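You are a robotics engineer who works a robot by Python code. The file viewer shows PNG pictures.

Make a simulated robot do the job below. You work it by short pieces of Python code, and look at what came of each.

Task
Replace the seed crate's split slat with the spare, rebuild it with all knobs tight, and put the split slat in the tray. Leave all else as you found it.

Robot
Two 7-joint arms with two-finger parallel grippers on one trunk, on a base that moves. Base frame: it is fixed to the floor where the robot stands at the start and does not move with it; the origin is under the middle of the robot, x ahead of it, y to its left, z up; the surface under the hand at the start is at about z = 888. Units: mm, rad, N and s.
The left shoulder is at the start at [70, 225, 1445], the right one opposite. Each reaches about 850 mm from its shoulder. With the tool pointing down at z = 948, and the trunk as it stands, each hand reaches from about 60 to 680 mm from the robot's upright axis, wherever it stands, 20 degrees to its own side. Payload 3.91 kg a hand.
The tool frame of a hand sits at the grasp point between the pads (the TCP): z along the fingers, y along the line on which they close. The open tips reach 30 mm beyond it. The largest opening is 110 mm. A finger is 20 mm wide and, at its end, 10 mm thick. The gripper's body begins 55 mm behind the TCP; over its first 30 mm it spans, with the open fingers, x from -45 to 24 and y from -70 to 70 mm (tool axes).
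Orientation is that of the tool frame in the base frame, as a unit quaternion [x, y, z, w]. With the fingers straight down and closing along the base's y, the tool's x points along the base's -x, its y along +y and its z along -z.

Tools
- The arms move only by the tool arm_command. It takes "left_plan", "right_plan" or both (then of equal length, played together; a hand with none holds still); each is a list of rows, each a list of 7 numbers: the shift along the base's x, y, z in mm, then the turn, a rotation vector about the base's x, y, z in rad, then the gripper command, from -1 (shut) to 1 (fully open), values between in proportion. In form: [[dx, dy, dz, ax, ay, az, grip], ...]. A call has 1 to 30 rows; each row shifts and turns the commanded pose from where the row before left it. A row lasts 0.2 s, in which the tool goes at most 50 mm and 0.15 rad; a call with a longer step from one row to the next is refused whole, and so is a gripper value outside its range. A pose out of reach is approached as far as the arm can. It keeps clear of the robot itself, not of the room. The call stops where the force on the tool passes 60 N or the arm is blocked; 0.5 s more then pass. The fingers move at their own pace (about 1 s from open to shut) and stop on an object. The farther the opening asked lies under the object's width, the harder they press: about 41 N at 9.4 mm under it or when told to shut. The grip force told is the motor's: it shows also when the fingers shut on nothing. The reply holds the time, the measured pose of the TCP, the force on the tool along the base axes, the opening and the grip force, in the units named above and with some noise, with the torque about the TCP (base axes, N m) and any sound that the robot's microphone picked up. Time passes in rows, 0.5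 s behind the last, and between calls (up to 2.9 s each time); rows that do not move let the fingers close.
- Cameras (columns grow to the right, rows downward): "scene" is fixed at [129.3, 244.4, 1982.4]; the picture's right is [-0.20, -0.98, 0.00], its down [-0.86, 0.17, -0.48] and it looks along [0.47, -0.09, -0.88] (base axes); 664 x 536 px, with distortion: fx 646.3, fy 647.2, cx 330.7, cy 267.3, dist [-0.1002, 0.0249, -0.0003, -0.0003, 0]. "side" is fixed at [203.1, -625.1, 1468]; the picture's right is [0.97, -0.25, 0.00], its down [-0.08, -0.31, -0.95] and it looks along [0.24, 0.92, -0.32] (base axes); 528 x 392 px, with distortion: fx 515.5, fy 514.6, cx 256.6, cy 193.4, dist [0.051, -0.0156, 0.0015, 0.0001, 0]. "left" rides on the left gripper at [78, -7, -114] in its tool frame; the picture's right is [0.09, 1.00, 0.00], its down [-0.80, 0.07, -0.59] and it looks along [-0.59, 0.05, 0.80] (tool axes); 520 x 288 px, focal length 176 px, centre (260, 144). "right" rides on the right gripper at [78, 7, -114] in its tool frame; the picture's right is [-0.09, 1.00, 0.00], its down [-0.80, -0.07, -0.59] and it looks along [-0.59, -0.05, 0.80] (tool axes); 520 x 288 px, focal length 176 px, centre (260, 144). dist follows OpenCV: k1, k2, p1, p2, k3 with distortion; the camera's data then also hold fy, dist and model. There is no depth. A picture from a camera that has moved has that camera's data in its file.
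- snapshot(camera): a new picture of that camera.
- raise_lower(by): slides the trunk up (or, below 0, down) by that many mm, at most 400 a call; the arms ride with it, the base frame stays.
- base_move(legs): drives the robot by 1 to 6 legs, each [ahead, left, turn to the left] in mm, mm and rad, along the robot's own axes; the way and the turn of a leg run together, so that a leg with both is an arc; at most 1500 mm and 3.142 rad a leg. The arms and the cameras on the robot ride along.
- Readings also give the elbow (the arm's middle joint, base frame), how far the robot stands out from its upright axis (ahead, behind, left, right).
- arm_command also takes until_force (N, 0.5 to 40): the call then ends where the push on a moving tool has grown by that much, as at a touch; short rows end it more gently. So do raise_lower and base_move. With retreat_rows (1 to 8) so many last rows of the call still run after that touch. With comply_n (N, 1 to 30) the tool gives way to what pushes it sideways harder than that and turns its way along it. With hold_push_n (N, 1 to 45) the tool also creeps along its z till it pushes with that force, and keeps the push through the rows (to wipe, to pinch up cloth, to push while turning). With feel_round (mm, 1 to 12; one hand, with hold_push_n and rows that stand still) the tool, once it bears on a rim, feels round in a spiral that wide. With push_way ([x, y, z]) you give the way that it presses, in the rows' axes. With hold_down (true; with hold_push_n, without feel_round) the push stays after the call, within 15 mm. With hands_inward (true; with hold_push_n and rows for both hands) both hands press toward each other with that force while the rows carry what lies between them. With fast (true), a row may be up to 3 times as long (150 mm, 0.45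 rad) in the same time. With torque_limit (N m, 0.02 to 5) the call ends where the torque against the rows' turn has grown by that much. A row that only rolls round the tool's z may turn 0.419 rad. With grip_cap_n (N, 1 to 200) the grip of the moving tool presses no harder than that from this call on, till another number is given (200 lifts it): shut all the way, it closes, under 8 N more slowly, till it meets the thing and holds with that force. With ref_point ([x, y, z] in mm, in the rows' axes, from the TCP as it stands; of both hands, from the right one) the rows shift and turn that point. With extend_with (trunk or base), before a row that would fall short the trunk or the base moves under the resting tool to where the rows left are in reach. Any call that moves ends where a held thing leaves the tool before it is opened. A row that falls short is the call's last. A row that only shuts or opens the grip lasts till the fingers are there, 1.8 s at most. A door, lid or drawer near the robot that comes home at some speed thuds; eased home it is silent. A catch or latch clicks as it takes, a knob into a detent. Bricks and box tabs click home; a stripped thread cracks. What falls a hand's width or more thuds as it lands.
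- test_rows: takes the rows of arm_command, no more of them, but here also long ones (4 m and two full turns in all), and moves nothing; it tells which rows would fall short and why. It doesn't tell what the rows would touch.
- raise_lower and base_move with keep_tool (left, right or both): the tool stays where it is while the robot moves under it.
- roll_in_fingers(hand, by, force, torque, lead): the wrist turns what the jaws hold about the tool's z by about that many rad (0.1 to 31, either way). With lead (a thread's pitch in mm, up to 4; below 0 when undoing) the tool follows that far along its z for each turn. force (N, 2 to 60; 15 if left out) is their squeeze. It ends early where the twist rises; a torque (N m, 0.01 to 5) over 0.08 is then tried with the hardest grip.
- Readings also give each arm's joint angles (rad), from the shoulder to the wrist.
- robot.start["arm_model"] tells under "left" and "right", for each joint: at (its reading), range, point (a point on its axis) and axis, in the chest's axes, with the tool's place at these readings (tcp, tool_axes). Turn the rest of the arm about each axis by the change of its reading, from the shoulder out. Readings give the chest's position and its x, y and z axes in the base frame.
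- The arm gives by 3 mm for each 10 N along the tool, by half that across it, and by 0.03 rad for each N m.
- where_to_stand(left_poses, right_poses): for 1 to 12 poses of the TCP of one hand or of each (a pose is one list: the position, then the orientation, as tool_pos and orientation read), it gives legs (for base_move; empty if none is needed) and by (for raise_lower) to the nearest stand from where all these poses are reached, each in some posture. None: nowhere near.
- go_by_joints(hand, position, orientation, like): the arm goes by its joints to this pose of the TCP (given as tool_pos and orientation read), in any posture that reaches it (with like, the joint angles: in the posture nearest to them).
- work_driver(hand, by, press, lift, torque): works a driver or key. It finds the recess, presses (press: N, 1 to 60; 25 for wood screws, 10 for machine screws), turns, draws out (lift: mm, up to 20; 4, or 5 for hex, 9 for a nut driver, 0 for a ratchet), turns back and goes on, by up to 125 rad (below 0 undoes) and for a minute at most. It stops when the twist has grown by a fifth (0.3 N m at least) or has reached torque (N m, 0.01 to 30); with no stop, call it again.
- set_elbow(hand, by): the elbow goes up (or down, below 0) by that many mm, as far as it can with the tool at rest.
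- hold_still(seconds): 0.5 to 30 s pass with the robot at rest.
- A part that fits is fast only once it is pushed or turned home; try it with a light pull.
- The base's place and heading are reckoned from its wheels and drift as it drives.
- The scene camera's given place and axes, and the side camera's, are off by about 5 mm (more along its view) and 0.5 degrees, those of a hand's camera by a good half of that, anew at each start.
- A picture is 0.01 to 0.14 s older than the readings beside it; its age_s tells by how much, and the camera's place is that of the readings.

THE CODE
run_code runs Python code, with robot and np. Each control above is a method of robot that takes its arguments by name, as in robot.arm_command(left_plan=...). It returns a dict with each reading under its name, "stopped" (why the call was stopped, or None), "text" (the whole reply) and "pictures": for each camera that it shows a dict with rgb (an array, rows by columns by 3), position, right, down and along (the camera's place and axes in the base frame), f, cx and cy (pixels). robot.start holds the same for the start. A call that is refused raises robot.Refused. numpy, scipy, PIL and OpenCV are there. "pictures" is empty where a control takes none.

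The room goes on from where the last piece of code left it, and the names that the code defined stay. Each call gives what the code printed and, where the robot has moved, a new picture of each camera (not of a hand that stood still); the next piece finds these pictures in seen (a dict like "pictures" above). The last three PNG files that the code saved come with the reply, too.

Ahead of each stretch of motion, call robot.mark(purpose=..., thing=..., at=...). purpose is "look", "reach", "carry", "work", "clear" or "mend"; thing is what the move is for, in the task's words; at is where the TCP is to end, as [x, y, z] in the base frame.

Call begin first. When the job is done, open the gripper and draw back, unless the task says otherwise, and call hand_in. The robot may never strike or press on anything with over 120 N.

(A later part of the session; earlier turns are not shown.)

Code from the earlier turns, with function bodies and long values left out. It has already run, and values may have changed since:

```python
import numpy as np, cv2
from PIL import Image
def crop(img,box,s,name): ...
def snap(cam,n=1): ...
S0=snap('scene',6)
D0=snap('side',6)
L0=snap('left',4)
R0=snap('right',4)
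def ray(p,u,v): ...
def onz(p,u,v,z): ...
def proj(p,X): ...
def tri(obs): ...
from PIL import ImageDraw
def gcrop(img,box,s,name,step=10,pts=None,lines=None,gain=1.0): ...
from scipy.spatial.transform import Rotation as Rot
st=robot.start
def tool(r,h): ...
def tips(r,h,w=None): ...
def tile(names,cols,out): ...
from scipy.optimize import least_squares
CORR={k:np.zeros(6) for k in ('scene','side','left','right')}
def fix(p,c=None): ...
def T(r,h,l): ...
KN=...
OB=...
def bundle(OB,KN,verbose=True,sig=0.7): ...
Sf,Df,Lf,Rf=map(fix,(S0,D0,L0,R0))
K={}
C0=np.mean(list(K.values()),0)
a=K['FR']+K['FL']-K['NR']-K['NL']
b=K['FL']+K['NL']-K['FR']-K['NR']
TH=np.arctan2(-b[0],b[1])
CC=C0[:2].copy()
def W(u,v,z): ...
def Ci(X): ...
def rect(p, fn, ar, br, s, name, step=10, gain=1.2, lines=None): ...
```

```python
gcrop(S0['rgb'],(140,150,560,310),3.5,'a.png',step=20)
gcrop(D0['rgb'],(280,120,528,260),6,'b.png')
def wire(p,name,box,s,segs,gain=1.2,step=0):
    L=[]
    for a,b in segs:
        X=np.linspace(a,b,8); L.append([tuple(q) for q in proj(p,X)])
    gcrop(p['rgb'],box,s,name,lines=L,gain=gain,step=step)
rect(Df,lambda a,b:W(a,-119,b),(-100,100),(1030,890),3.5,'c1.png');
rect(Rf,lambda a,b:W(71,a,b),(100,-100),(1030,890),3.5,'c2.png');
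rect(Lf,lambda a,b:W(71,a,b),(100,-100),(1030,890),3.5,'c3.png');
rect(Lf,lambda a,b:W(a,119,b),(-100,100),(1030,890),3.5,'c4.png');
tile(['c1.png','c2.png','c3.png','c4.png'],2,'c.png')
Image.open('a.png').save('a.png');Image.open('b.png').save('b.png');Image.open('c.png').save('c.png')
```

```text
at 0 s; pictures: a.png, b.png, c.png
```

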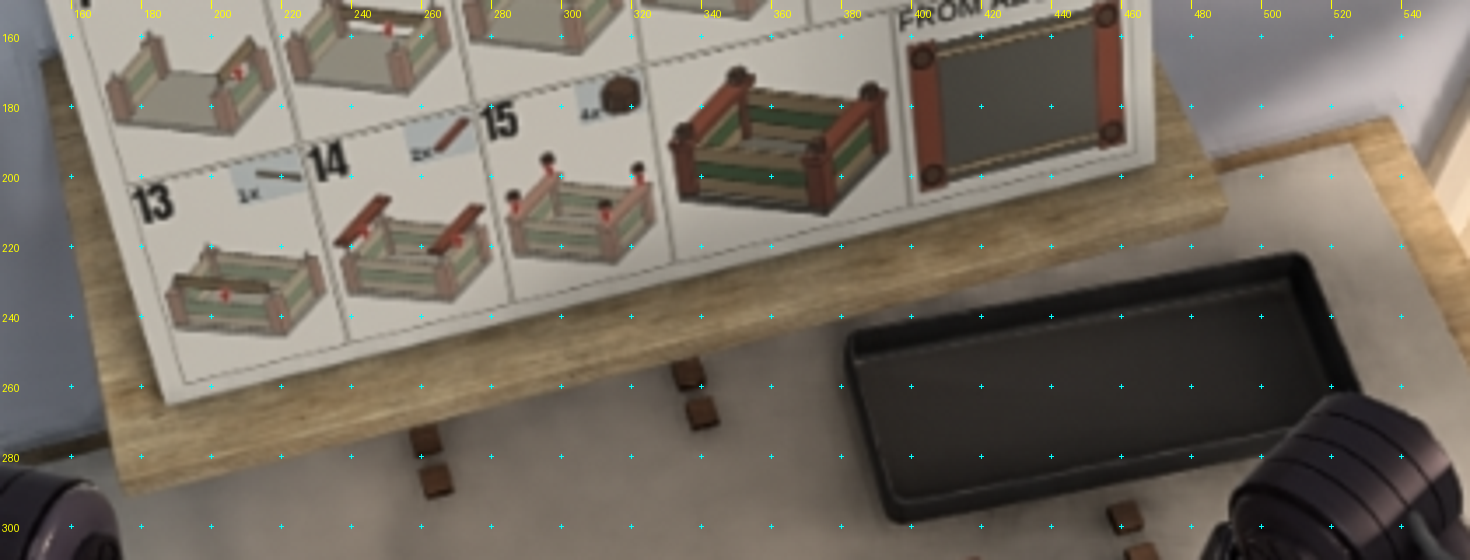

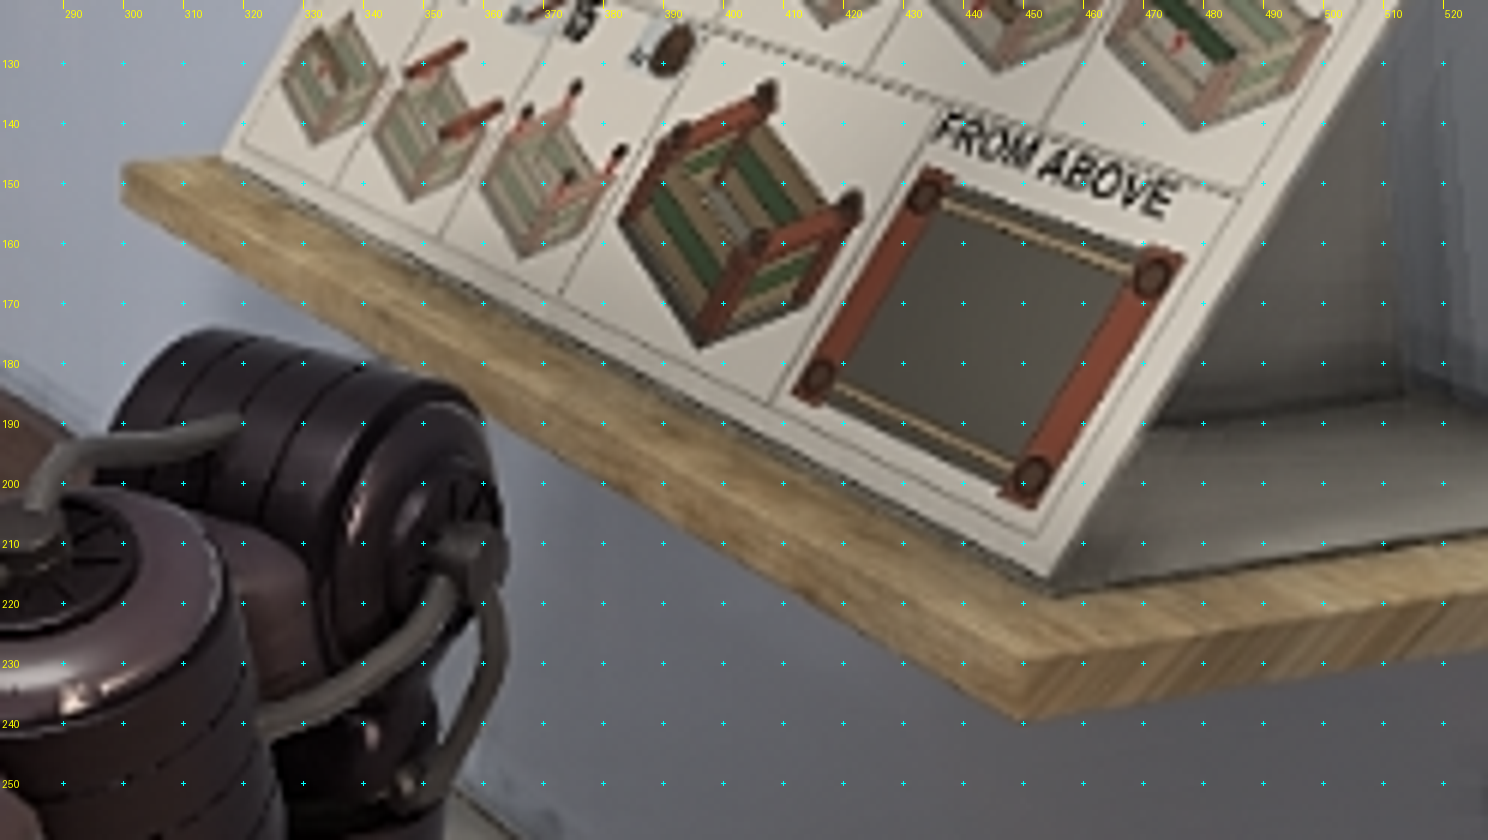

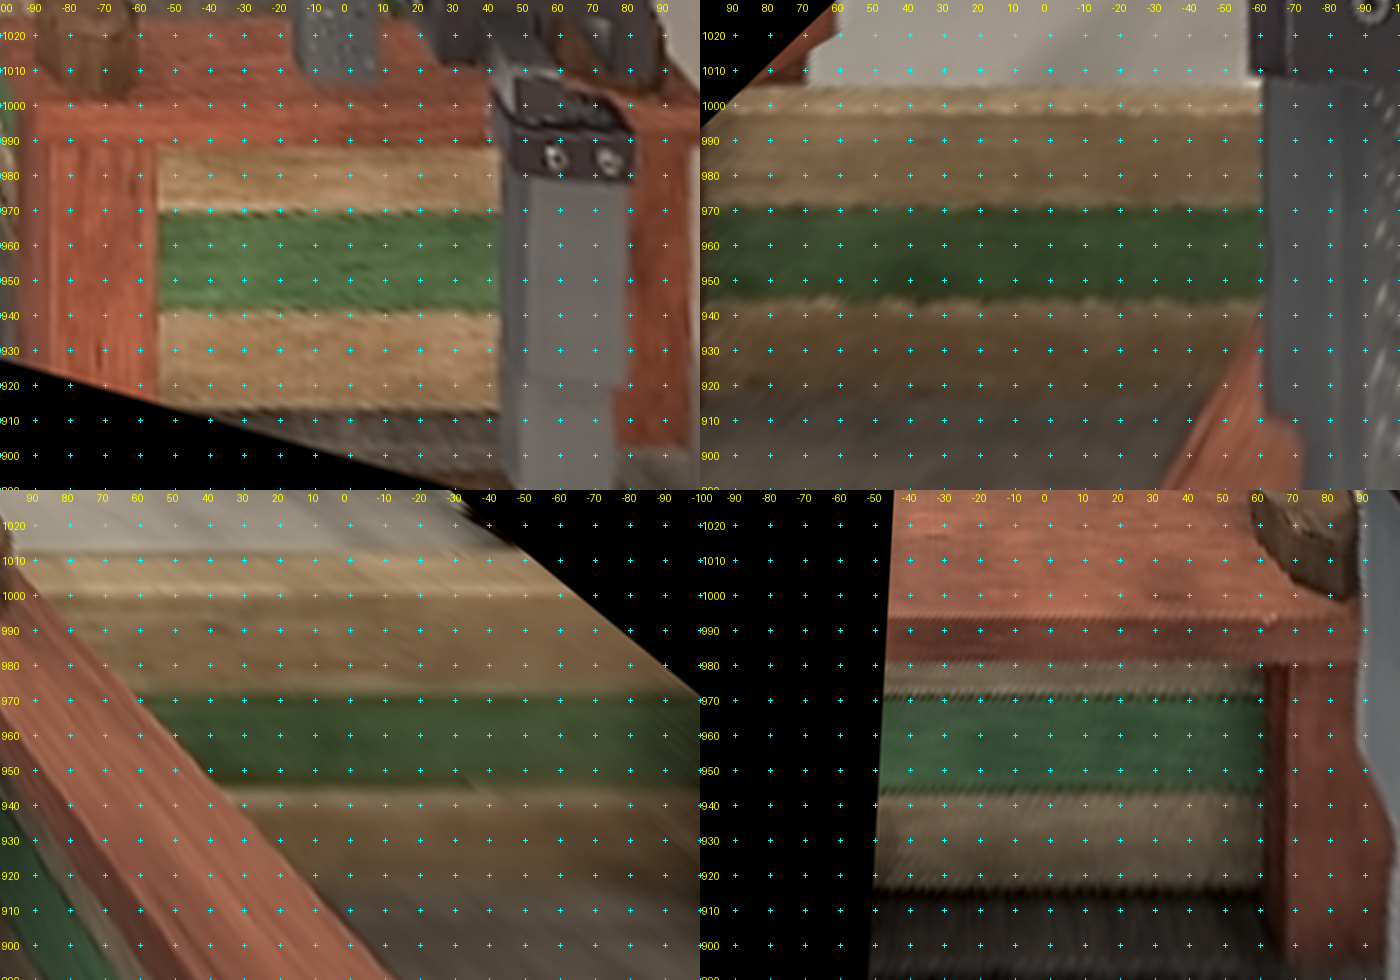

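```python
del OB['pinL']
OB['sh_Rb']=[(S0,489.8,211.5),(D0,449,239.5)]
OB['sh_Lb']=[(S0,175.8,291),(D0,299.7,152.7)]
OB['card_R']=[(S0,469.5,195.5),(D0,453.7,215.5)]
OB['card_L']=[(S0,187,264.5),(D0,316,145)]
D=bundle(OB,KN)
Sf,Df,Lf,Rf=map(fix,(S0,D0,L0,R0))
print('tray FL rim',tri([(Sf,382,245.5),(Df,454.5,347),(Lf,84,184)]))
print('tray NL rim',tri([(Sf,394,292.5),(Df,402,355.5),(Lf,57,148)]))
for uv in [(382,245.5),(394,292.5),(511.5,222),(530,266)]: print(onz(Sf,*uv,925).round(1))
for uv in [(475.5,436.5),(465.5,338)]: print('spare',onz(Sf,*uv,926).round(1),Ci(onz(Sf,*uv,926)).round(1))
for uv in [(273,0),(255,147.5)]: print('spare R',onz(Rf,*uv,926).round(1))
def Q(yaw): # fingers down; yaw=0 closes along base y
    return (Rot.from_euler('z',yaw)*Rot.from_quat([0,1,0,0]))
```

```text
scene [ 4.3 -0.5 -5. ] [-0.01  0.21 -0.17]
side [-2.6 -2.1 -3.6] [-0.62  0.21  0.04]
left [1.4 2.1 2.9] [ 0.17 -0.71  0.25]
right [-0.7 -2.4  0.8] [-0.02  0.07  0.44]
kNR (array([ 375. ,    4.1, 1027.5]), [[0.1, 0.1], [-0.8, 0.0], [0.0, 0.3]])
kFL (array([ 504.3,  244.6, 1027.6]), [[0.1, 0.3], [0.1, 0.2]])
rR_no (array([ 357.7,  -15.8, 1008. ]), [[0.3, -0.5], [0.8, 0.7], [0.4, -0.3]])
rR_fo (array([ 545.3,    1.5, 1009.3]), [[-0.0, -0.2], [-0.1, 0.1]])
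b_Rn (array([ 364.5, -128.3,  904.1]), [[0.1, 0.1], [0.1, 0.1]])
b_R1 (array([ 398.3, -125.6,  904.1]), [[0.0, 0.2], [-0.0, 0.1]])
b_R2 (array([ 439.7, -121.9,  904.1]), [[-0.0, -0.3], [0.0, -0.2]])
b_Rf (array([ 600.5, -107.9,  904.1]), [[-0.4, -0.4], [0.1, 0.3], [-0.3, -0.8]])
b_brn (array([705.2, 101.5, 904.1]), [[-0.1, 0.2], [0.2, -0.0]])
b_brf (array([731.5, 104.2, 904.1]), [[-0.2, 0.2], [0.2, 0.2]])
b_bln (array([693. , 250.1, 904.1]), [[-0.0, 0.0], [0.0, 0.0], [-0.0, 0.0]])
b_blf (array([718.5, 252. , 904.1]), [[-0.0, -0.0], [0.0, 0.3], [0.1, 0.0]])
b_L2 (array([394.9, 403.6, 904.1]), [[-0.1, 0.3], [-0.2, 0.2]])
b_L3 (array([436.9, 407. , 904.1]), [[-0.0, 0.1], [-0.1, 0.1]])
b_L4 (array([479.1, 410. , 904.1]), [[-0.2, -0.0], [-0.2, -0.0]])
b_M2 (array([387.2, 496.2, 904.1]), [[-0.1, -0.1], [-0.1, -0.1]])
b_M3 (array([428.9, 499.6, 904.1]), [[0.2, -0.5], [0.3, -0.2]])
b_M4 (array([471.3, 502.9, 904.1]), [[0.2, -0.3], [0.3, -0.2]])
sh_Rb (array([ 598.4,  -98.2, 1192.9]), [[-0.1, 0.7], [0.4, -0.2]])
sh_Lb (array([ 558.5,  368.6, 1191.8]), [[0.0, -0.0], [-0.0, 0.0]])
card_R (array([ 621.1,  -69.9, 1212.5]), [[0.0, -0.3], [-0.2, 0.2]])
card_L (array([ 585.6,  346.6, 1211.9]), [[0.0, -0.1], [-0.2, 0.1]])
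KN [[-0.7, -0.1], [-0.3, 0.3], [-0.1, -0.4], [0.3, -0.1], [-0.1, -0.2], [-0.5, 0.3], [0.5, 0.2], [0.1, 0.2], [-0.3, 0.1], [-0.1, 0.1], [0.7, 0.6], [-0.4, -1.2], [0.2, -0.9], [-0.4, -0.8]]
block z 904.1099116827854
tray FL rim (array([720.9,  15. , 929.7]), [1.9, 1.6, 1.7])
tray NL rim (array([620.1,  15.5, 929.5]), [2.9, 1.7, 2.5])
[724.3  15.8 925. ]
[622.5  17.5 925. ]
[ 727.3 -248.   925. ]
[ 626.1 -250.3  925. ]
spare [336.6 -51.2 926. ] [-117.7 -166.5  926. ]
spare [509.4 -85.6 926. ] [  51.6 -215.2  926. ]
spare R [347.2 -56.1 926. ]
spare R [545.2 -97.  926. ]
at 0 s; pictures: none, as the robot has not moved
```

```python
def circ(c,r,n=40): return [np.array(c)+r*np.array([np.cos(a),np.sin(a),0]) for a in np.linspace(0,2*np.pi,n)]
tR=np.array(st['right_tool_pos']); tL=np.array(st['left_tool_pos'])
L=[[tuple(q) for q in proj(Sf,circ(tR+[0,0,190],r))] for r in (50,64)]
gcrop(S0['rgb'],(440,240,620,400),6,'a.png',lines=L,step=0,gain=1.6,pts=proj(Sf,[tR+[0,0,190],tR+[-78,7,114]]))
rect(Df,lambda a,b:tL+np.array([a,0,b]),(-150,150),(340,-40),3,'b1.png',step=20,gain=1.5);
rect(Df,lambda a,b:tR+np.array([a,0,b]),(-150,150),(340,-40),3,'b2.png',step=20,gain=1.5);
tile(['b1.png','b2.png'],2,'b.png')
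Image.open('a.png').save('a.png');Image.open('b.png').save('b.png')
import inspect
print([m for m in dir(robot) if not m.startswith('_')])
```

```text
['Refused', 'start']
at 0 s; pictures: b2.png, a.png, b.png
```

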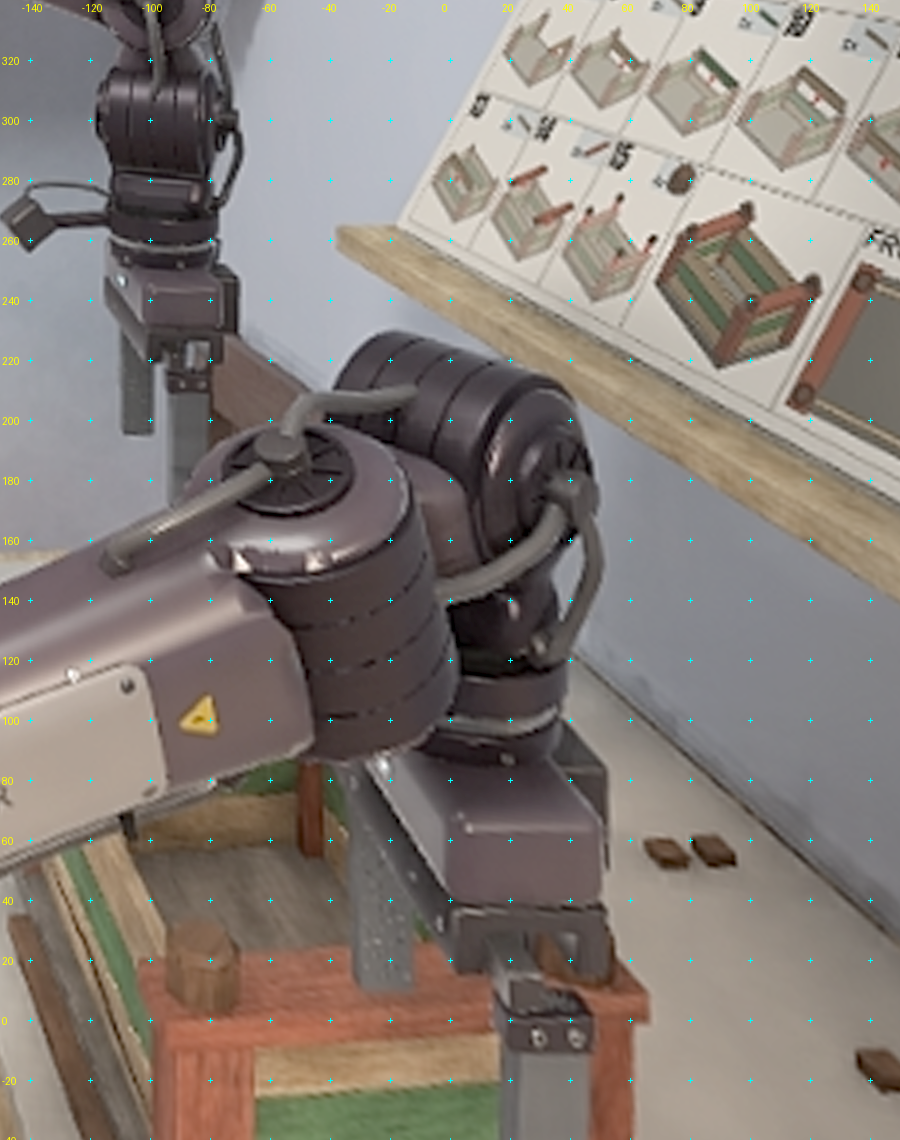

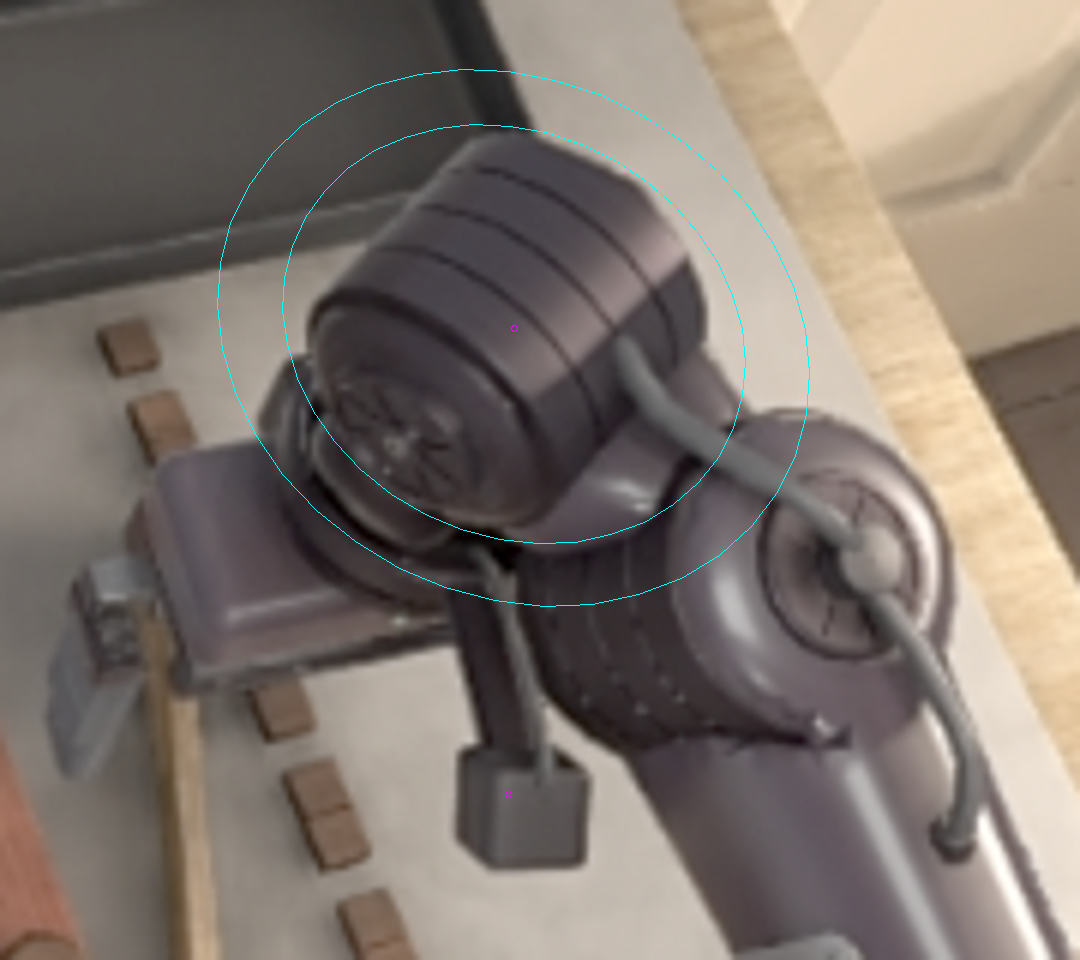

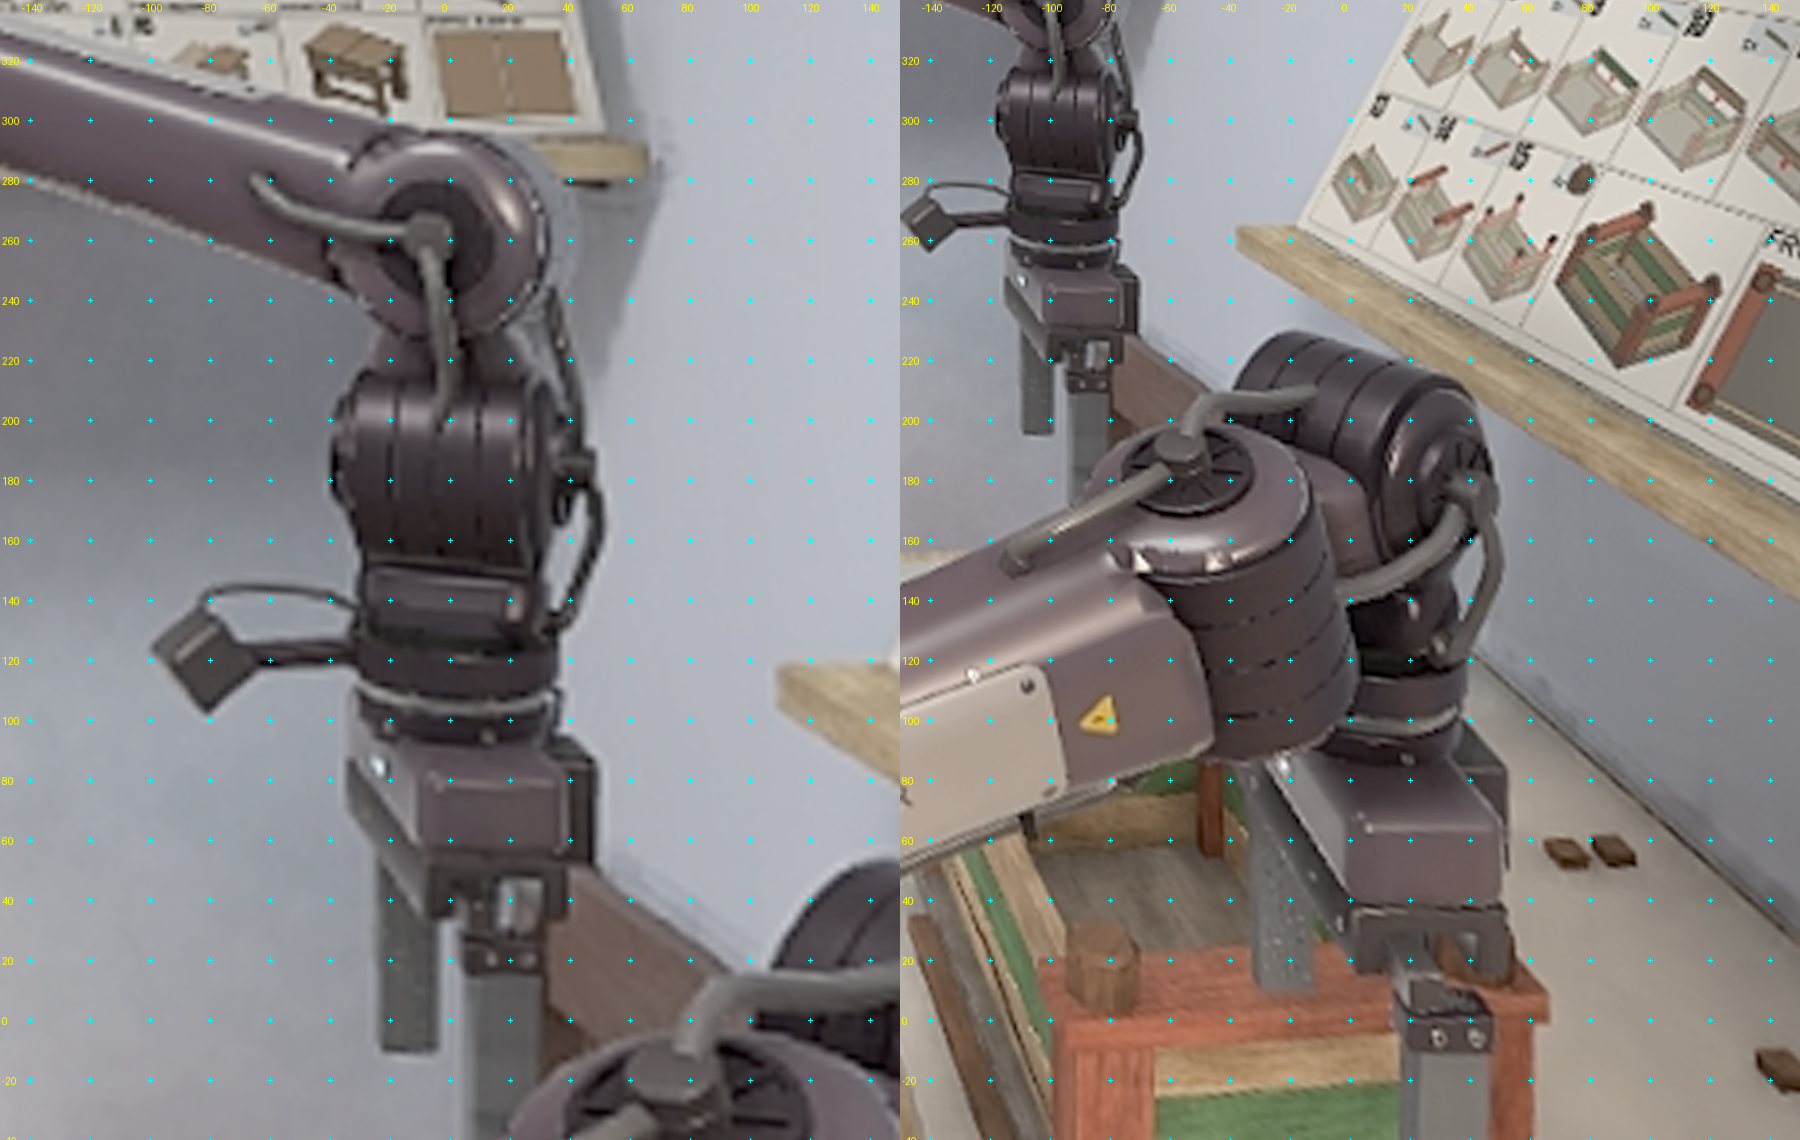

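```python
CMD={h:[np.array(st[h+'_tool_pos'],float),Rot.from_quat(st[h+'_orientation']),1.0] for h in('left','right')}
LAST=st
def gw(w): return float(np.clip(w/55.-1,-1,1))
def rows_to(h,wps,step=40,astep=0.13,start=None,n=None):
    """wps: list of (pos,Rot or None,grip or None[,nrows])"""
    p,R,g=CMD[h] if start is None else start; p=np.array(p,float); rows=[]
    for w in wps:
        P=p if w[0] is None else np.array(w[0],float); R2=R if w[1] is None else w[1]; g2=g if w[2] is None else w[2]
        rv=(R2*R.inv()).as_rotvec()
        k=max(1,int(np.ceil(np.linalg.norm(P-p)/step-1e-9)),int(np.ceil(np.linalg.norm(rv)/astep-1e-9)))
        if len(w)>3 and w[3]: k=max(w[3],1) if w[3]>k else k
        for i in range(k): rows.append([*((P-p)/k),*(rv/k),g2])
        p,R,g=P,R2,g2
    return [[float(x) for x in r] for r in rows],[p,R,g]
def test(h,wps,start=None):
    rows,_=rows_to(h,wps,step=4000,astep=3,start=start)
    r=robot.test_rows(**{h+'_plan':rows}); print(h,r['text'])
d=np.radians
for nm,h,(u,v) in (('NR','right',(-75,-115)),('FR','right',(75,-115)),('NL','left',(-75,115)),('FL','left',(75,115))):
    for y0 in (-67.5,22.5,67.5):
        print(nm,y0,end=' ')
        test(h,[(W(u,v,1075),Q(TH+d(y0)),0),(W(u,v,1041),None,0)])
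```

```text
NR -67.5 right every row is in reach
NR 22.5 right right hand would fall short: row 1, 2 (row 1: the arm would meet the robot's body; short by 100.0 mm and 0.454 rad; another posture of the arm reaches the last pose; with extend_with the robot looks for a place from which the rows are in reach)
NR 67.5 right right hand would fall short: row 1, 2 (row 1: the arm would meet the robot's body; short by 103.0 mm and 1.239 rad; another posture of the arm reaches the last pose; with extend_with the robot looks for a place from which the rows are in reach)
FR -67.5 right right hand would fall short: row 1, 2 (row 1: the arm would meet the robot's body; short by 41.0 mm and 0.349 rad; the last pose is in reach with the trunk moved by -50.0 mm; with extend_with the robot looks for a place from which the rows are in reach)
FR 22.5 right right hand would fall short: row 1, 2 (row 1: the arm would meet the robot's body; short by 127.0 mm and 0.454 rad; another posture of the arm reaches the last pose; with extend_with the robot looks for a place from which the rows are in reach)
FR 67.5 right right hand would fall short: row 1, 2 (row 1: the arm would meet the robot's body; short by 131.0 mm and 1.239 rad; another posture of the arm reaches the last pose; with extend_with the robot looks for a place from which the rows are in reach)
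NL -67.5 left every row is in reach
NL 22.5 left left hand would fall short: row 1 (row 1: joint 5, 7 at its end (1 is at the shoulder); short by 5.0 mm and 0.017 rad; another posture of the arm reaches the last pose; with extend_with the robot looks for a place from which the rows are in reach)
NL 67.5 left left hand would fall short: row 1, 2 (row 1: joint 5, 7 at its end (1 is at the shoulder); short by 80.0 mm and 0.541 rad; another posture of the arm reaches the last pose; with extend_with the robot looks for a place from which the rows are in reach)
FL -67.5 left every row is in reach
FL 22.5 left every row is in reach
FL 67.5 left left hand would fall short: row 1, 2 (row 1: joint 5, 7 at its end (1 is at the shoulder); short by 49.0 mm and 0.401 rad; another posture of the arm reaches the last pose; with extend_with the robot looks for a place from which the rows are in reach)
at 0 s; pictures: scene, side
```

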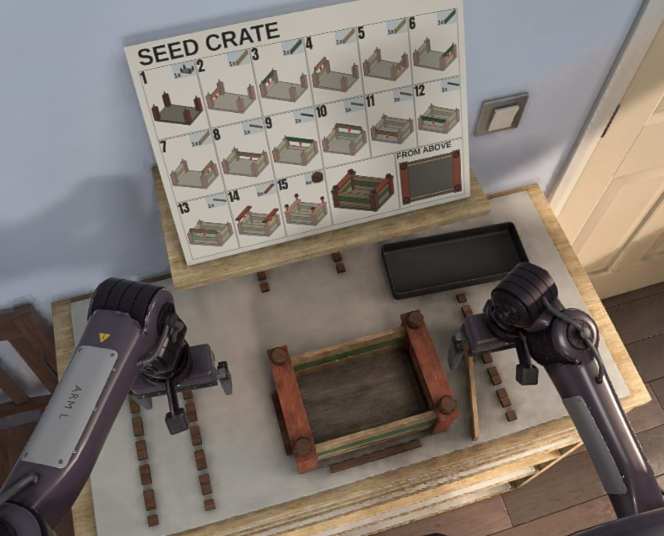

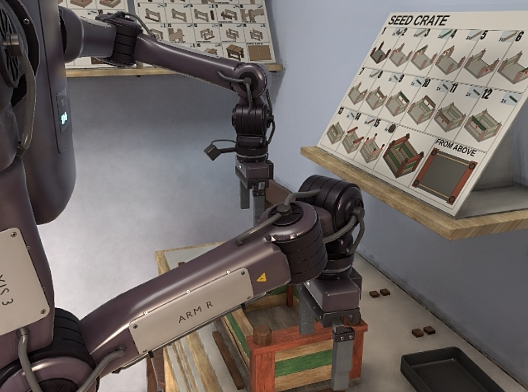

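```python
AM=st['arm_model']
CH=(np.array(st['chest position']),np.array(st['chest axes']).T)
def fk(h,q,dz=0,pts=False):
    m=AM[h]; R=np.eye(3); t=np.zeros(3); P=[]
    for i in range(7):
        a=np.array(m['axis'][i]); a=a/np.linalg.norm(a); p=np.array(m['point'][i])
        P.append(R@p+t)
        Ri=Rot.from_rotvec(a*(q[i]-m['at'][i])).as_matrix()
        t=t+R@(p-Ri@p); R=R@Ri
    pos=R@np.array(m['tcp'])+t; A=R@np.array(m['tool_axes']).T
    o=CH[0]+[0,0,dz]
    if pts: return [(CH[1]@p+o).round(0) for p in P]
    return CH[1]@pos+o,CH[1]@A
for h in AM: 
    p,A=fk(h,st[h+'_joint angles']); print(p.round(1),A.round(3).tolist())
def ik(h,pos,R,q0,dz=0,w=0.02):
    lo,hi=np.array(AM[h]['range']).T; mid=(lo+hi)/2
    def res(q):
        p,A=fk(h,q,dz)
        return np.concatenate([(p-pos),200*Rot.from_matrix(A@R.as_matrix().T).as_rotvec(),w*100*((q-mid)/((hi-lo)/2))**4])
    s=least_squares(res,np.clip(q0,lo+1e-3,hi-1e-3),bounds=(lo,hi))
    return s.x,np.linalg.norm(s.fun[:6]),np.minimum(s.x-lo,hi-s.x).min()
qR0=np.array([1.2,1.2,-1.6,1.6,-1.2,0,-1.0])
for dz in (0,-100,-200):
  print('dz',dz)
  for h,q0,L in (('right',qR0,[('NR',W(-75,-115,1041),0),('FR',W(75,-115,1041),0),('FRup',W(75,-115,1085),0),('slat',W(-75,0,1075),90),('slatlo',W(-75,0,950),90),('spare',np.array([440,-75,935.]),-16)]),('left',st['left_joint angles'],[('NL',W(-75,115,1041),0),('FL',W(75,115,1041),0),('slat',W(-75,0,1075),-90),('rack',W(-50,330,935),-90)])):
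    for n,p,y in L:
        q,e,m=ik(h,p,Q(TH+d(y)),q0,dz); print(h,n,q.round(2),round(e,1),round(m,2),fk(h,q,dz,True)[3:5])
```

```text
[ 454.1  388.1 1082.7] [[-1.0, -0.002, 0.004], [-0.002, 1.0, 0.002], [-0.004, 0.002, -1.0]]
[ 433.5  -81.5 1060.9] [[-1.0, -0.001, 0.004], [-0.001, 1.0, 0.001], [-0.004, 0.001, -1.0]]
dz 0
right NR [ 1.43  0.2  -1.89  1.7  -1.24 -0.18  2.98] 0.0 0.02 [array([ 365., -266., 1398.]), array([ 388.,    2., 1305.])]
right FR [ 1.44 -0.01 -1.9   1.02 -1.23  0.06  2.55] 0.0 0.24 [array([ 367., -203., 1401.]), array([ 520.,   18., 1306.])]
right FRup [ 1.58  0.01 -1.95  1.13 -1.23  0.17  2.64] 0.0 0.24 [array([ 371., -209., 1440.]), array([ 513.,   21., 1349.])]
right slat [ 1.61 -0.21 -1.97  1.47 -1.17  0.08  1.6 ] 0.0 0.2 [array([ 360., -146., 1450.]), array([ 359.,  118., 1340.])]
right slatlo [ 1.12 -0.19 -1.84  1.11 -1.21 -0.32  1.22] 0.0 0.21 [array([ 329., -149., 1312.]), array([ 388.,  112., 1211.])]
right spare [ 1.    0.37 -1.57  1.32 -1.22 -0.46  2.63] 0.0 0.25 [array([ 312., -317., 1290.]), array([ 465.,  -97., 1192.])]
left NL [ 1.39  1.03 -1.88  2.06 -1.19 -0.29  2.64] 0.0 0.27 [array([ 237.,  472., 1409.]), array([ 374.,  245., 1303.])]
left FL [ 1.48  0.74 -1.91  1.49 -1.17 -0.03  2.4 ] 0.0 0.3 [array([ 303.,  413., 1418.]), array([ 506.,  247., 1306.])]
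left slat [ 1.67  0.58 -2.07  2.05 -1.13 -0.12  1.5 ] 0.0 0.33 [array([ 331.,  374., 1462.]), array([ 374.,  120., 1339.])]
left rack [ 0.73  1.29 -1.39  1.52 -0.92 -0.18  0.23] 0.0 0.54 [array([ 141.,  507., 1371.]), array([ 364.,  462., 1199.])]
dz -100
right NR [ 1.53  0.27 -1.66  1.82 -1.47 -0.04  3.  ] 10.3 0.0 [array([ 365., -286., 1330.]), array([ 389.,   -3., 1304.])]
right FR [ 1.74  0.02 -1.99  1.23 -1.23  0.3   2.71] 0.0 0.24 [array([ 368., -213., 1388.]), array([ 504.,   24., 1303.])]
right FRup [ 1.86  0.02 -2.02  1.27 -1.23  0.41  2.75] 0.0 0.24 [array([ 360., -213., 1423.]), array([ 496.,   25., 1344.])]
right slat [ 1.96 -0.19 -1.94  1.62 -1.11  0.36  1.74] 0.0 0.21 [array([ 343., -151., 1448.]), array([ 340.,  112., 1335.])]
right slatlo [ 1.52 -0.21 -1.97  1.42 -1.18  0.01  1.55] 0.0 0.2 [array([ 360., -146., 1323.]), array([ 364.,  118., 1215.])]
right spare [ 1.4   0.42 -1.83  1.61 -1.25 -0.17  2.96] 0.0 0.05 [array([ 348., -329., 1292.]), array([ 452.,  -80., 1199.])]
left NL [ 1.91  1.05 -2.11  2.25 -1.28 -0.02  2.81] 0.0 0.19 [array([ 230.,  475., 1389.]), array([ 357.,  234., 1306.])]
left FL [ 1.84  0.76 -2.09  1.65 -1.23  0.17  2.52] 0.0 0.24 [array([ 294.,  418., 1397.]), array([ 495.,  237., 1305.])]
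left slat [ 2.04  0.59 -2.1   2.2  -1.14  0.17  1.63] 0.0 0.31 [array([ 307.,  376., 1452.]), array([ 353.,  118., 1339.])]
left rack [ 1.07  1.47 -1.52  1.76 -1.13 -0.13  0.34] 0.0 0.33 [array([ 114.,  521., 1322.]), array([ 365.,  459., 1199.])]
dz -200
right NR [ 1.85  0.27 -1.66  1.86 -1.47  0.3   3.  ] 20.7 0.0 [array([ 354., -287., 1323.]), array([ 376.,   -3., 1303.])]
right FR [ 2.01  0.01 -2.05  1.3  -1.23  0.55  2.77] 0.0 0.23 [array([ 345., -211., 1365.]), array([ 487.,   27., 1295.])]
right FRup [ 2.13 -0.01 -2.08  1.3  -1.23  0.67  2.76] 0.0 0.23 [array([ 330., -206., 1395.]), array([ 480.,   30., 1334.])]
right slat [ 2.25 -0.15 -1.89  1.66 -1.06  0.63  1.78] 0.0 0.25 [array([ 302., -162., 1425.]), array([ 323.,  105., 1326.])]
right slatlo [ 1.87 -0.2  -1.95  1.6  -1.12  0.29  1.72] 0.0 0.21 [array([ 350., -149., 1325.]), array([ 345.,  113., 1212.])]
right spare [ 1.51  0.48 -1.65  1.74 -1.47 -0.06  3.  ] 6.6 0.0 [array([ 345., -346., 1227.]), array([ 450.,  -82., 1199.])]
left NL [ 2.37  1.01 -2.23  2.32 -1.34  0.32  2.87] 0.0 0.13 [array([ 200.,  471., 1359.]), array([ 334.,  225., 1302.])]
left FL [ 2.17  0.71 -2.24  1.71 -1.27  0.41  2.56] 0.0 0.19 [array([ 272.,  409., 1369.]), array([ 482.,  227., 1300.])]
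left slat [ 2.36  0.6  -2.07  2.23 -1.17  0.49  1.65] 0.0 0.28 [array([ 259.,  380., 1420.]), array([ 330.,  118., 1331.])]
left rack [-0.31  2.02 -0.19  1.97 -0.93  0.21  0.58] 0.0 0.53 [array([ 128.,  496., 1360.]), array([ 355.,  436., 1198.])]
at 0 s; pictures: none, as the robot has not moved
```

```python
def ikz(h,pos,R,q0,ez):
    lo,hi=np.array(AM[h]['range']).T
    def res(q):
        p,A=fk(h,q); 
        m=AM[h]; Rr=np.eye(3); t=np.zeros(3)
        for i in range(3):
            a=np.array(m['axis'][i]); a=a/np.linalg.norm(a); pp=np.array(m['point'][i])
            Ri=Rot.from_rotvec(a*(q[i]-m['at'][i])).as_matrix(); t=t+Rr@(pp-Ri@pp); Rr=Rr@Ri
        e=CH[1]@(Rr@np.array(m['point'][3])+t)+CH[0]
        return np.concatenate([(p-pos),200*Rot.from_matrix(A@R.as_matrix().T).as_rotvec(),[0.3*(e[2]-ez)]])
    s=least_squares(res,np.clip(q0,lo+1e-3,hi-1e-3),bounds=(lo,hi))
    return s.x,np.linalg.norm(s.fun[:6])
qs=np.array(st['right_joint angles'])
for n,p in (('NR',W(-75,-115,1075)),('FR',W(75,-115,1045))):
    q=np.array([1.43,0.2,-1.89,1.7,-1.24,-0.18,2.6])
    for ez in (1450,1420,1390,1360,1330,1300,1270,1240,1210,1180):
        q,e=ikz('right',p,Q(TH+d(22.5)),q,ez); print(n,ez,q.round(2),round(e,1),fk('right',q,0,True)[3:5])
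```

```text
NR 1450 [ 1.61  0.18 -1.97  1.79 -1.18 -0.04  2.69] 0.0 [array([ 369., -260., 1450.]), array([ 378.,    4., 1340.])]
NR 1420 [ 1.51  0.21 -1.85  1.77 -1.29 -0.12  2.64] 0.0 [array([ 367., -270., 1420.]), array([ 384.,    3., 1339.])]
NR 1390 [ 1.4   0.24 -1.73  1.75 -1.4  -0.2   2.6 ] 0.0 [array([ 362., -277., 1390.]), array([ 390.,    3., 1338.])]
NR 1360 [ 1.32  0.25 -1.65  1.73 -1.47 -0.27  2.57] 1.4 [array([ 356., -281., 1369.]), array([ 394.,    0., 1337.])]
NR 1330 [ 1.29  0.27 -1.62  1.74 -1.47 -0.29  2.55] 5.2 [array([ 353., -286., 1362.]), array([ 396.,   -4., 1334.])]
NR 1300 [ 1.26  0.28 -1.6   1.74 -1.47 -0.31  2.54] 9.2 [array([ 350., -290., 1355.]), array([ 397.,   -9., 1331.])]
NR 1270 [ 1.23  0.3  -1.57  1.75 -1.47 -0.34  2.52] 13.2 [array([ 346., -295., 1347.]), array([ 397.,  -14., 1328.])]
NR 1240 [ 1.2   0.31 -1.55  1.75 -1.47 -0.37  2.5 ] 17.3 [array([ 342., -299., 1339.]), array([ 398.,  -20., 1325.])]
NR 1210 [ 1.16  0.33 -1.52  1.76 -1.47 -0.39  2.47] 21.6 [array([ 337., -304., 1331.]), array([ 399.,  -25., 1321.])]
NR 1180 [ 1.13  0.35 -1.48  1.77 -1.47 -0.43  2.45] 26.0 [array([ 332., -308., 1322.]), array([ 399.,  -31., 1318.])]
FR 1450 [ 1.63 -0.08 -2.23  1.12 -0.98  0.32  2.38] 0.0 [array([ 368., -185., 1450.]), array([ 502.,   23., 1306.])]
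FR 1420 [ 1.52 -0.03 -2.02  1.06 -1.15  0.16  2.23] 0.0 [array([ 369., -199., 1420.]), array([ 513.,   21., 1309.])]
FR 1390 [ 1.4   0.   -1.8   1.   -1.29 -0.02  2.11] 0.0 [array([ 366., -207., 1390.]), array([ 526.,   15., 1310.])]
FR 1360 [ 1.28  0.02 -1.57  0.95 -1.4  -0.23  2.  ] 0.0 [array([ 359., -211., 1360.]), array([ 538.,    6., 1308.])]
FR 1330 [ 1.19  0.02 -1.38  0.91 -1.47 -0.41  1.93] 1.3 [array([ 351., -211., 1337.]), array([ 546.,   -5., 1303.])]
FR 1300 [ 1.16  0.03 -1.32  0.93 -1.47 -0.47  1.91] 5.5 [array([ 347., -215., 1328.]), array([ 545.,  -11., 1299.])]
FR 1270 [ 1.11  0.04 -1.26  0.94 -1.47 -0.53  1.88] 10.0 [array([ 343., -219., 1318.]), array([ 545.,  -18., 1294.])]
FR 1240 [ 1.06  0.05 -1.18  0.96 -1.47 -0.61  1.85] 15.0 [array([ 337., -221., 1306.]), array([ 544.,  -26., 1287.])]
FR 1210 [ 0.99  0.04 -1.05  0.96 -1.47 -0.75  1.78] 21.5 [array([ 327., -220., 1288.]), array([ 544.,  -35., 1276.])]
FR 1180 [ 0.43 -0.22 -0.44  1.28 -0.   -1.76  0.01] 0.5 [array([ 208., -152., 1188.]), array([ 459.,  -19., 1221.])]
at 0 s; pictures: none, as the robot has not moved
```

```python
def simpath(h,qa,qb,n=12):
    for s in np.linspace(0,1,n+1):
        q=qa+(qb-qa)*s; p,A=fk(h,q)
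        tp=[p+A@np.array(l) for l in ((0,60,30),(0,-60,30))]; cam=p+A@np.array([90,0,-120])
        P=fk(h,q,0,True)
        print('%.2f'%s,'tcp',p.round(0),'tilt %.0f'%np.degrees(np.arccos(-A[2,2])),'tips',[Ci(t).round(0).tolist() for t in tp],'cam',Ci(cam).round(0),'j6',Ci(P[5]).round(0))
qT,e,m=ik('right',W(-75,-115,1080),Q(TH+d(22.5)),np.array([1.61,0.18,-1.97,1.79,-1.18,-0.04,2.69])); print(qT.round(2),e,m)
simpath('right',qs,qT)
qT2,e,m=ik('right',W(-75,-115,1080),Q(TH+d(67.5)),np.array([1.61,0.18,-1.97,1.79,-1.18,-0.04,2.])); print(qT2.round(2),e,m)
```

```text
[ 1.64  0.17 -1.98  1.8  -1.17 -0.02  2.7 ] 0.024013962060480357 0.29562848794320984
code15:7: RuntimeWarning: invalid value encountered in arccos
  print('%.2f'%s,'tcp',p.round(0),'tilt %.0f'%np.degrees(np.arccos(-A[2,2])),'tips',[Ci(t).round(0).tolist() for t in tp],'cam',Ci(cam).round(0),'j6',Ci(P[5]).round(0))
0.00 tcp [ 433.  -82. 1061.] tilt nan tips [[-19.0, -145.0, 1031.0], [-29.0, -265.0, 1031.0]] cam [-114. -197. 1181.] j6 [ -24. -205. 1251.]
0.08 tcp [ 485.  -22. 1115.] tilt 17 tips [[43.0, -89.0, 1089.0], [38.0, -208.0, 1083.0]] cam [ -88. -150. 1205.] j6 [ -21. -157. 1297.]
0.17 tcp [ 511.   42. 1171.] tilt 31 tips [[76.0, -24.0, 1153.0], [82.0, -143.0, 1138.0]] cam [ -74. -102. 1229.] j6 [ -31. -113. 1334.]
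0.25 tcp [ 512.  106. 1221.] tilt 43 tips [[78.0, 42.0, 1211.0], [101.0, -74.0, 1187.0]] cam [ -73.  -57. 1250.] j6 [ -48.  -75. 1360.]
0.33 tcp [ 492.  165. 1256.] tilt 52 tips [[55.0, 103.0, 1251.0], [96.0, -6.0, 1223.0]] cam [ -84.  -19. 1262.] j6 [ -72.  -43. 1373.]
0.42 tcp [ 458.  211. 1270.] tilt 57 tips [[15.0, 151.0, 1269.0], [74.0, 52.0, 1238.0]] cam [-104.   10. 1264.] j6 [ -94.  -20. 1374.]
0.50 tcp [ 418.  241. 1263.] tilt 57 tips [[-32.0, 182.0, 1263.0], [41.0, 93.0, 1230.0]] cam [-128.   24. 1256.] j6 [-114.   -5. 1365.]
0.58 tcp [ 382.  251. 1236.] tilt 54 tips [[-76.0, 191.0, 1235.0], [7.0, 112.0, 1202.0]] cam [-150.   22. 1239.] j6 [-127.    0. 1348.]
0.67 tcp [ 356.  239. 1197.] tilt 47 tips [[-109.0, 178.0, 1193.0], [-22.0, 103.0, 1160.0]] cam [-166.    4. 1219.] j6 [-132.   -4. 1327.]
0.75 tcp [ 343.  204. 1154.] tilt 37 tips [[-126.0, 143.0, 1146.0], [-41.0, 66.0, 1113.0]] cam [-174.  -26. 1202.] j6 [-128.  -20. 1306.]
0.83 tcp [ 345.  151. 1115.] tilt 25 tips [[-128.0, 90.0, 1102.0], [-50.0, 3.0, 1074.0]] cam [-175.  -66. 1191.] j6 [-116.  -44. 1287.]
0.92 tcp [ 357.   82. 1089.] tilt 13 tips [[-117.0, 20.0, 1068.0], [-51.0, -78.0, 1051.0]] cam [-169. -108. 1191.] j6 [ -98.  -76. 1274.]
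1.00 tcp [ 375.    4. 1080.] tilt nan tips [[-98.0, -60.0, 1050.0], [-52.0, -170.0, 1050.0]] cam [-158. -149. 1200.] j6 [ -75. -116. 1270.]
[ 1.7   0.15 -2.04  1.81 -1.1   0.02  1.95] 0.009127491854687983 0.36481476679593916
at 0 s; pictures: none, as the robot has not moved
```

```python
def sweep(h,p,R,q,zs):
    for ez in zs:
        q,e=ikz(h,p,R,q,ez); print(ez,q.round(2),round(e,1),fk(h,q,0,True)[3:5])
    return q
p0,A0=fk('right',qs)
sweep('right',p0,Q(0),qs,range(1150,1460,25));
print()
Rt=Rot.from_rotvec([0,d(-15),0])*Q(0)
print(Rt.as_matrix()[:,2])
sweep('right',p0+[0,10,15],Rt,qs,range(1150,1460,25));
```

```text
1150 [ 0.05 -0.15 -0.23  1.82 -0.38 -1.93  0.6 ] 0.0 [array([ 105., -177., 1150.]), array([ 375., -121., 1224.])]
1175 [ 0.07 -0.35  0.01  1.76 -0.94 -2.01  0.91] 0.8 [array([ 112., -122., 1165.]), array([ 392., -136., 1219.])]
1200 [ 0.08 -0.37  0.03  1.76 -0.98 -2.01  0.93] 2.6 [array([ 112., -118., 1167.]), array([ 393., -138., 1217.])]
1225 [ 0.08 -0.38  0.05  1.76 -1.02 -2.01  0.95] 4.5 [array([ 113., -114., 1169.]), array([ 393., -139., 1216.])]
1250 [ 0.08 -0.4   0.07  1.75 -1.06 -2.01  0.97] 6.3 [array([ 113., -111., 1170.]), array([ 394., -141., 1215.])]
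1275 [ 0.08 -0.4   0.07  1.75 -1.07 -2.01  0.97] 6.8 [array([ 114., -110., 1171.]), array([ 394., -141., 1215.])]
1300 [ 0.09 -0.4   0.07  1.75 -1.07 -2.01  0.97] 6.9 [array([ 114., -110., 1171.]), array([ 394., -141., 1215.])]
1325 [ 0.09 -0.4   0.08  1.75 -1.07 -2.01  0.97] 7.0 [array([ 114., -110., 1171.]), array([ 395., -141., 1215.])]
1350 [ 0.09 -0.4   0.08  1.74 -1.07 -2.01  0.98] 7.1 [array([ 115., -110., 1171.]), array([ 395., -141., 1214.])]
1375 [ 0.09 -0.4   0.08  1.74 -1.07 -2.01  0.98] 7.3 [array([ 115., -110., 1171.]), array([ 396., -141., 1214.])]
1400 [ 0.09 -0.4   0.08  1.74 -1.07 -2.01  0.98] 7.5 [array([ 116., -110., 1171.]), array([ 396., -141., 1214.])]
1425 [ 0.09 -0.4   0.08  1.74 -1.07 -2.01  0.98] 7.7 [array([ 116., -110., 1171.]), array([ 397., -141., 1214.])]
1450 [ 0.1  -0.4   0.08  1.74 -1.07 -2.01  0.98] 7.9 [array([ 117., -110., 1171.]), array([ 397., -141., 1214.])]

[ 0.25881905  0.         -0.96592583]
1150 [ 0.   -0.18 -0.16  1.91 -1.08 -1.81  1.19] 0.0 [array([  92., -170., 1150.]), array([ 363., -139., 1235.])]
1175 [ 0.04 -0.37  0.01  1.85 -1.47 -1.93  1.37] 0.8 [array([ 101., -117., 1166.]), array([ 378., -140., 1231.])]
1200 [ 0.04 -0.39  0.02  1.85 -1.47 -1.95  1.35] 3.1 [array([ 101., -111., 1168.]), array([ 379., -140., 1231.])]
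1225 [ 0.04 -0.4   0.03  1.85 -1.47 -1.96  1.34] 4.1 [array([ 102., -109., 1169.]), array([ 379., -140., 1231.])]
1250 [ 0.04 -0.4   0.03  1.84 -1.47 -1.96  1.34] 4.1 [array([ 102., -109., 1169.]), array([ 380., -140., 1231.])]
1275 [ 0.04 -0.4   0.03  1.84 -1.47 -1.96  1.34] 4.2 [array([ 103., -109., 1169.]), array([ 380., -139., 1231.])]
1300 [ 0.04 -0.4   0.03  1.84 -1.47 -1.96  1.34] 4.3 [array([ 103., -109., 1169.]), array([ 380., -139., 1231.])]
1325 [ 0.05 -0.4   0.03  1.84 -1.47 -1.96  1.34] 4.4 [array([ 103., -109., 1170.]), array([ 381., -139., 1231.])]
1350 [ 0.05 -0.4   0.03  1.84 -1.47 -1.96  1.34] 4.6 [array([ 104., -109., 1170.]), array([ 381., -139., 1231.])]
1375 [ 0.05 -0.4   0.03  1.84 -1.47 -1.96  1.34] 4.7 [array([ 104., -109., 1170.]), array([ 381., -139., 1231.])]
1400 [ 0.05 -0.4   0.03  1.83 -1.47 -1.96  1.34] 4.9 [array([ 104., -109., 1170.]), array([ 382., -138., 1231.])]
1425 [ 0.05 -0.4   0.03  1.83 -1.47 -1.96  1.35] 5.1 [array([ 105., -109., 1170.]), array([ 382., -138., 1231.])]
1450 [ 0.05 -0.4   0.03  1.83 -1.47 -1.96  1.35] 5.3 [array([ 105., -109., 1170.]), array([ 383., -138., 1231.])]
at 0 s; pictures: none, as the robot has not moved
```

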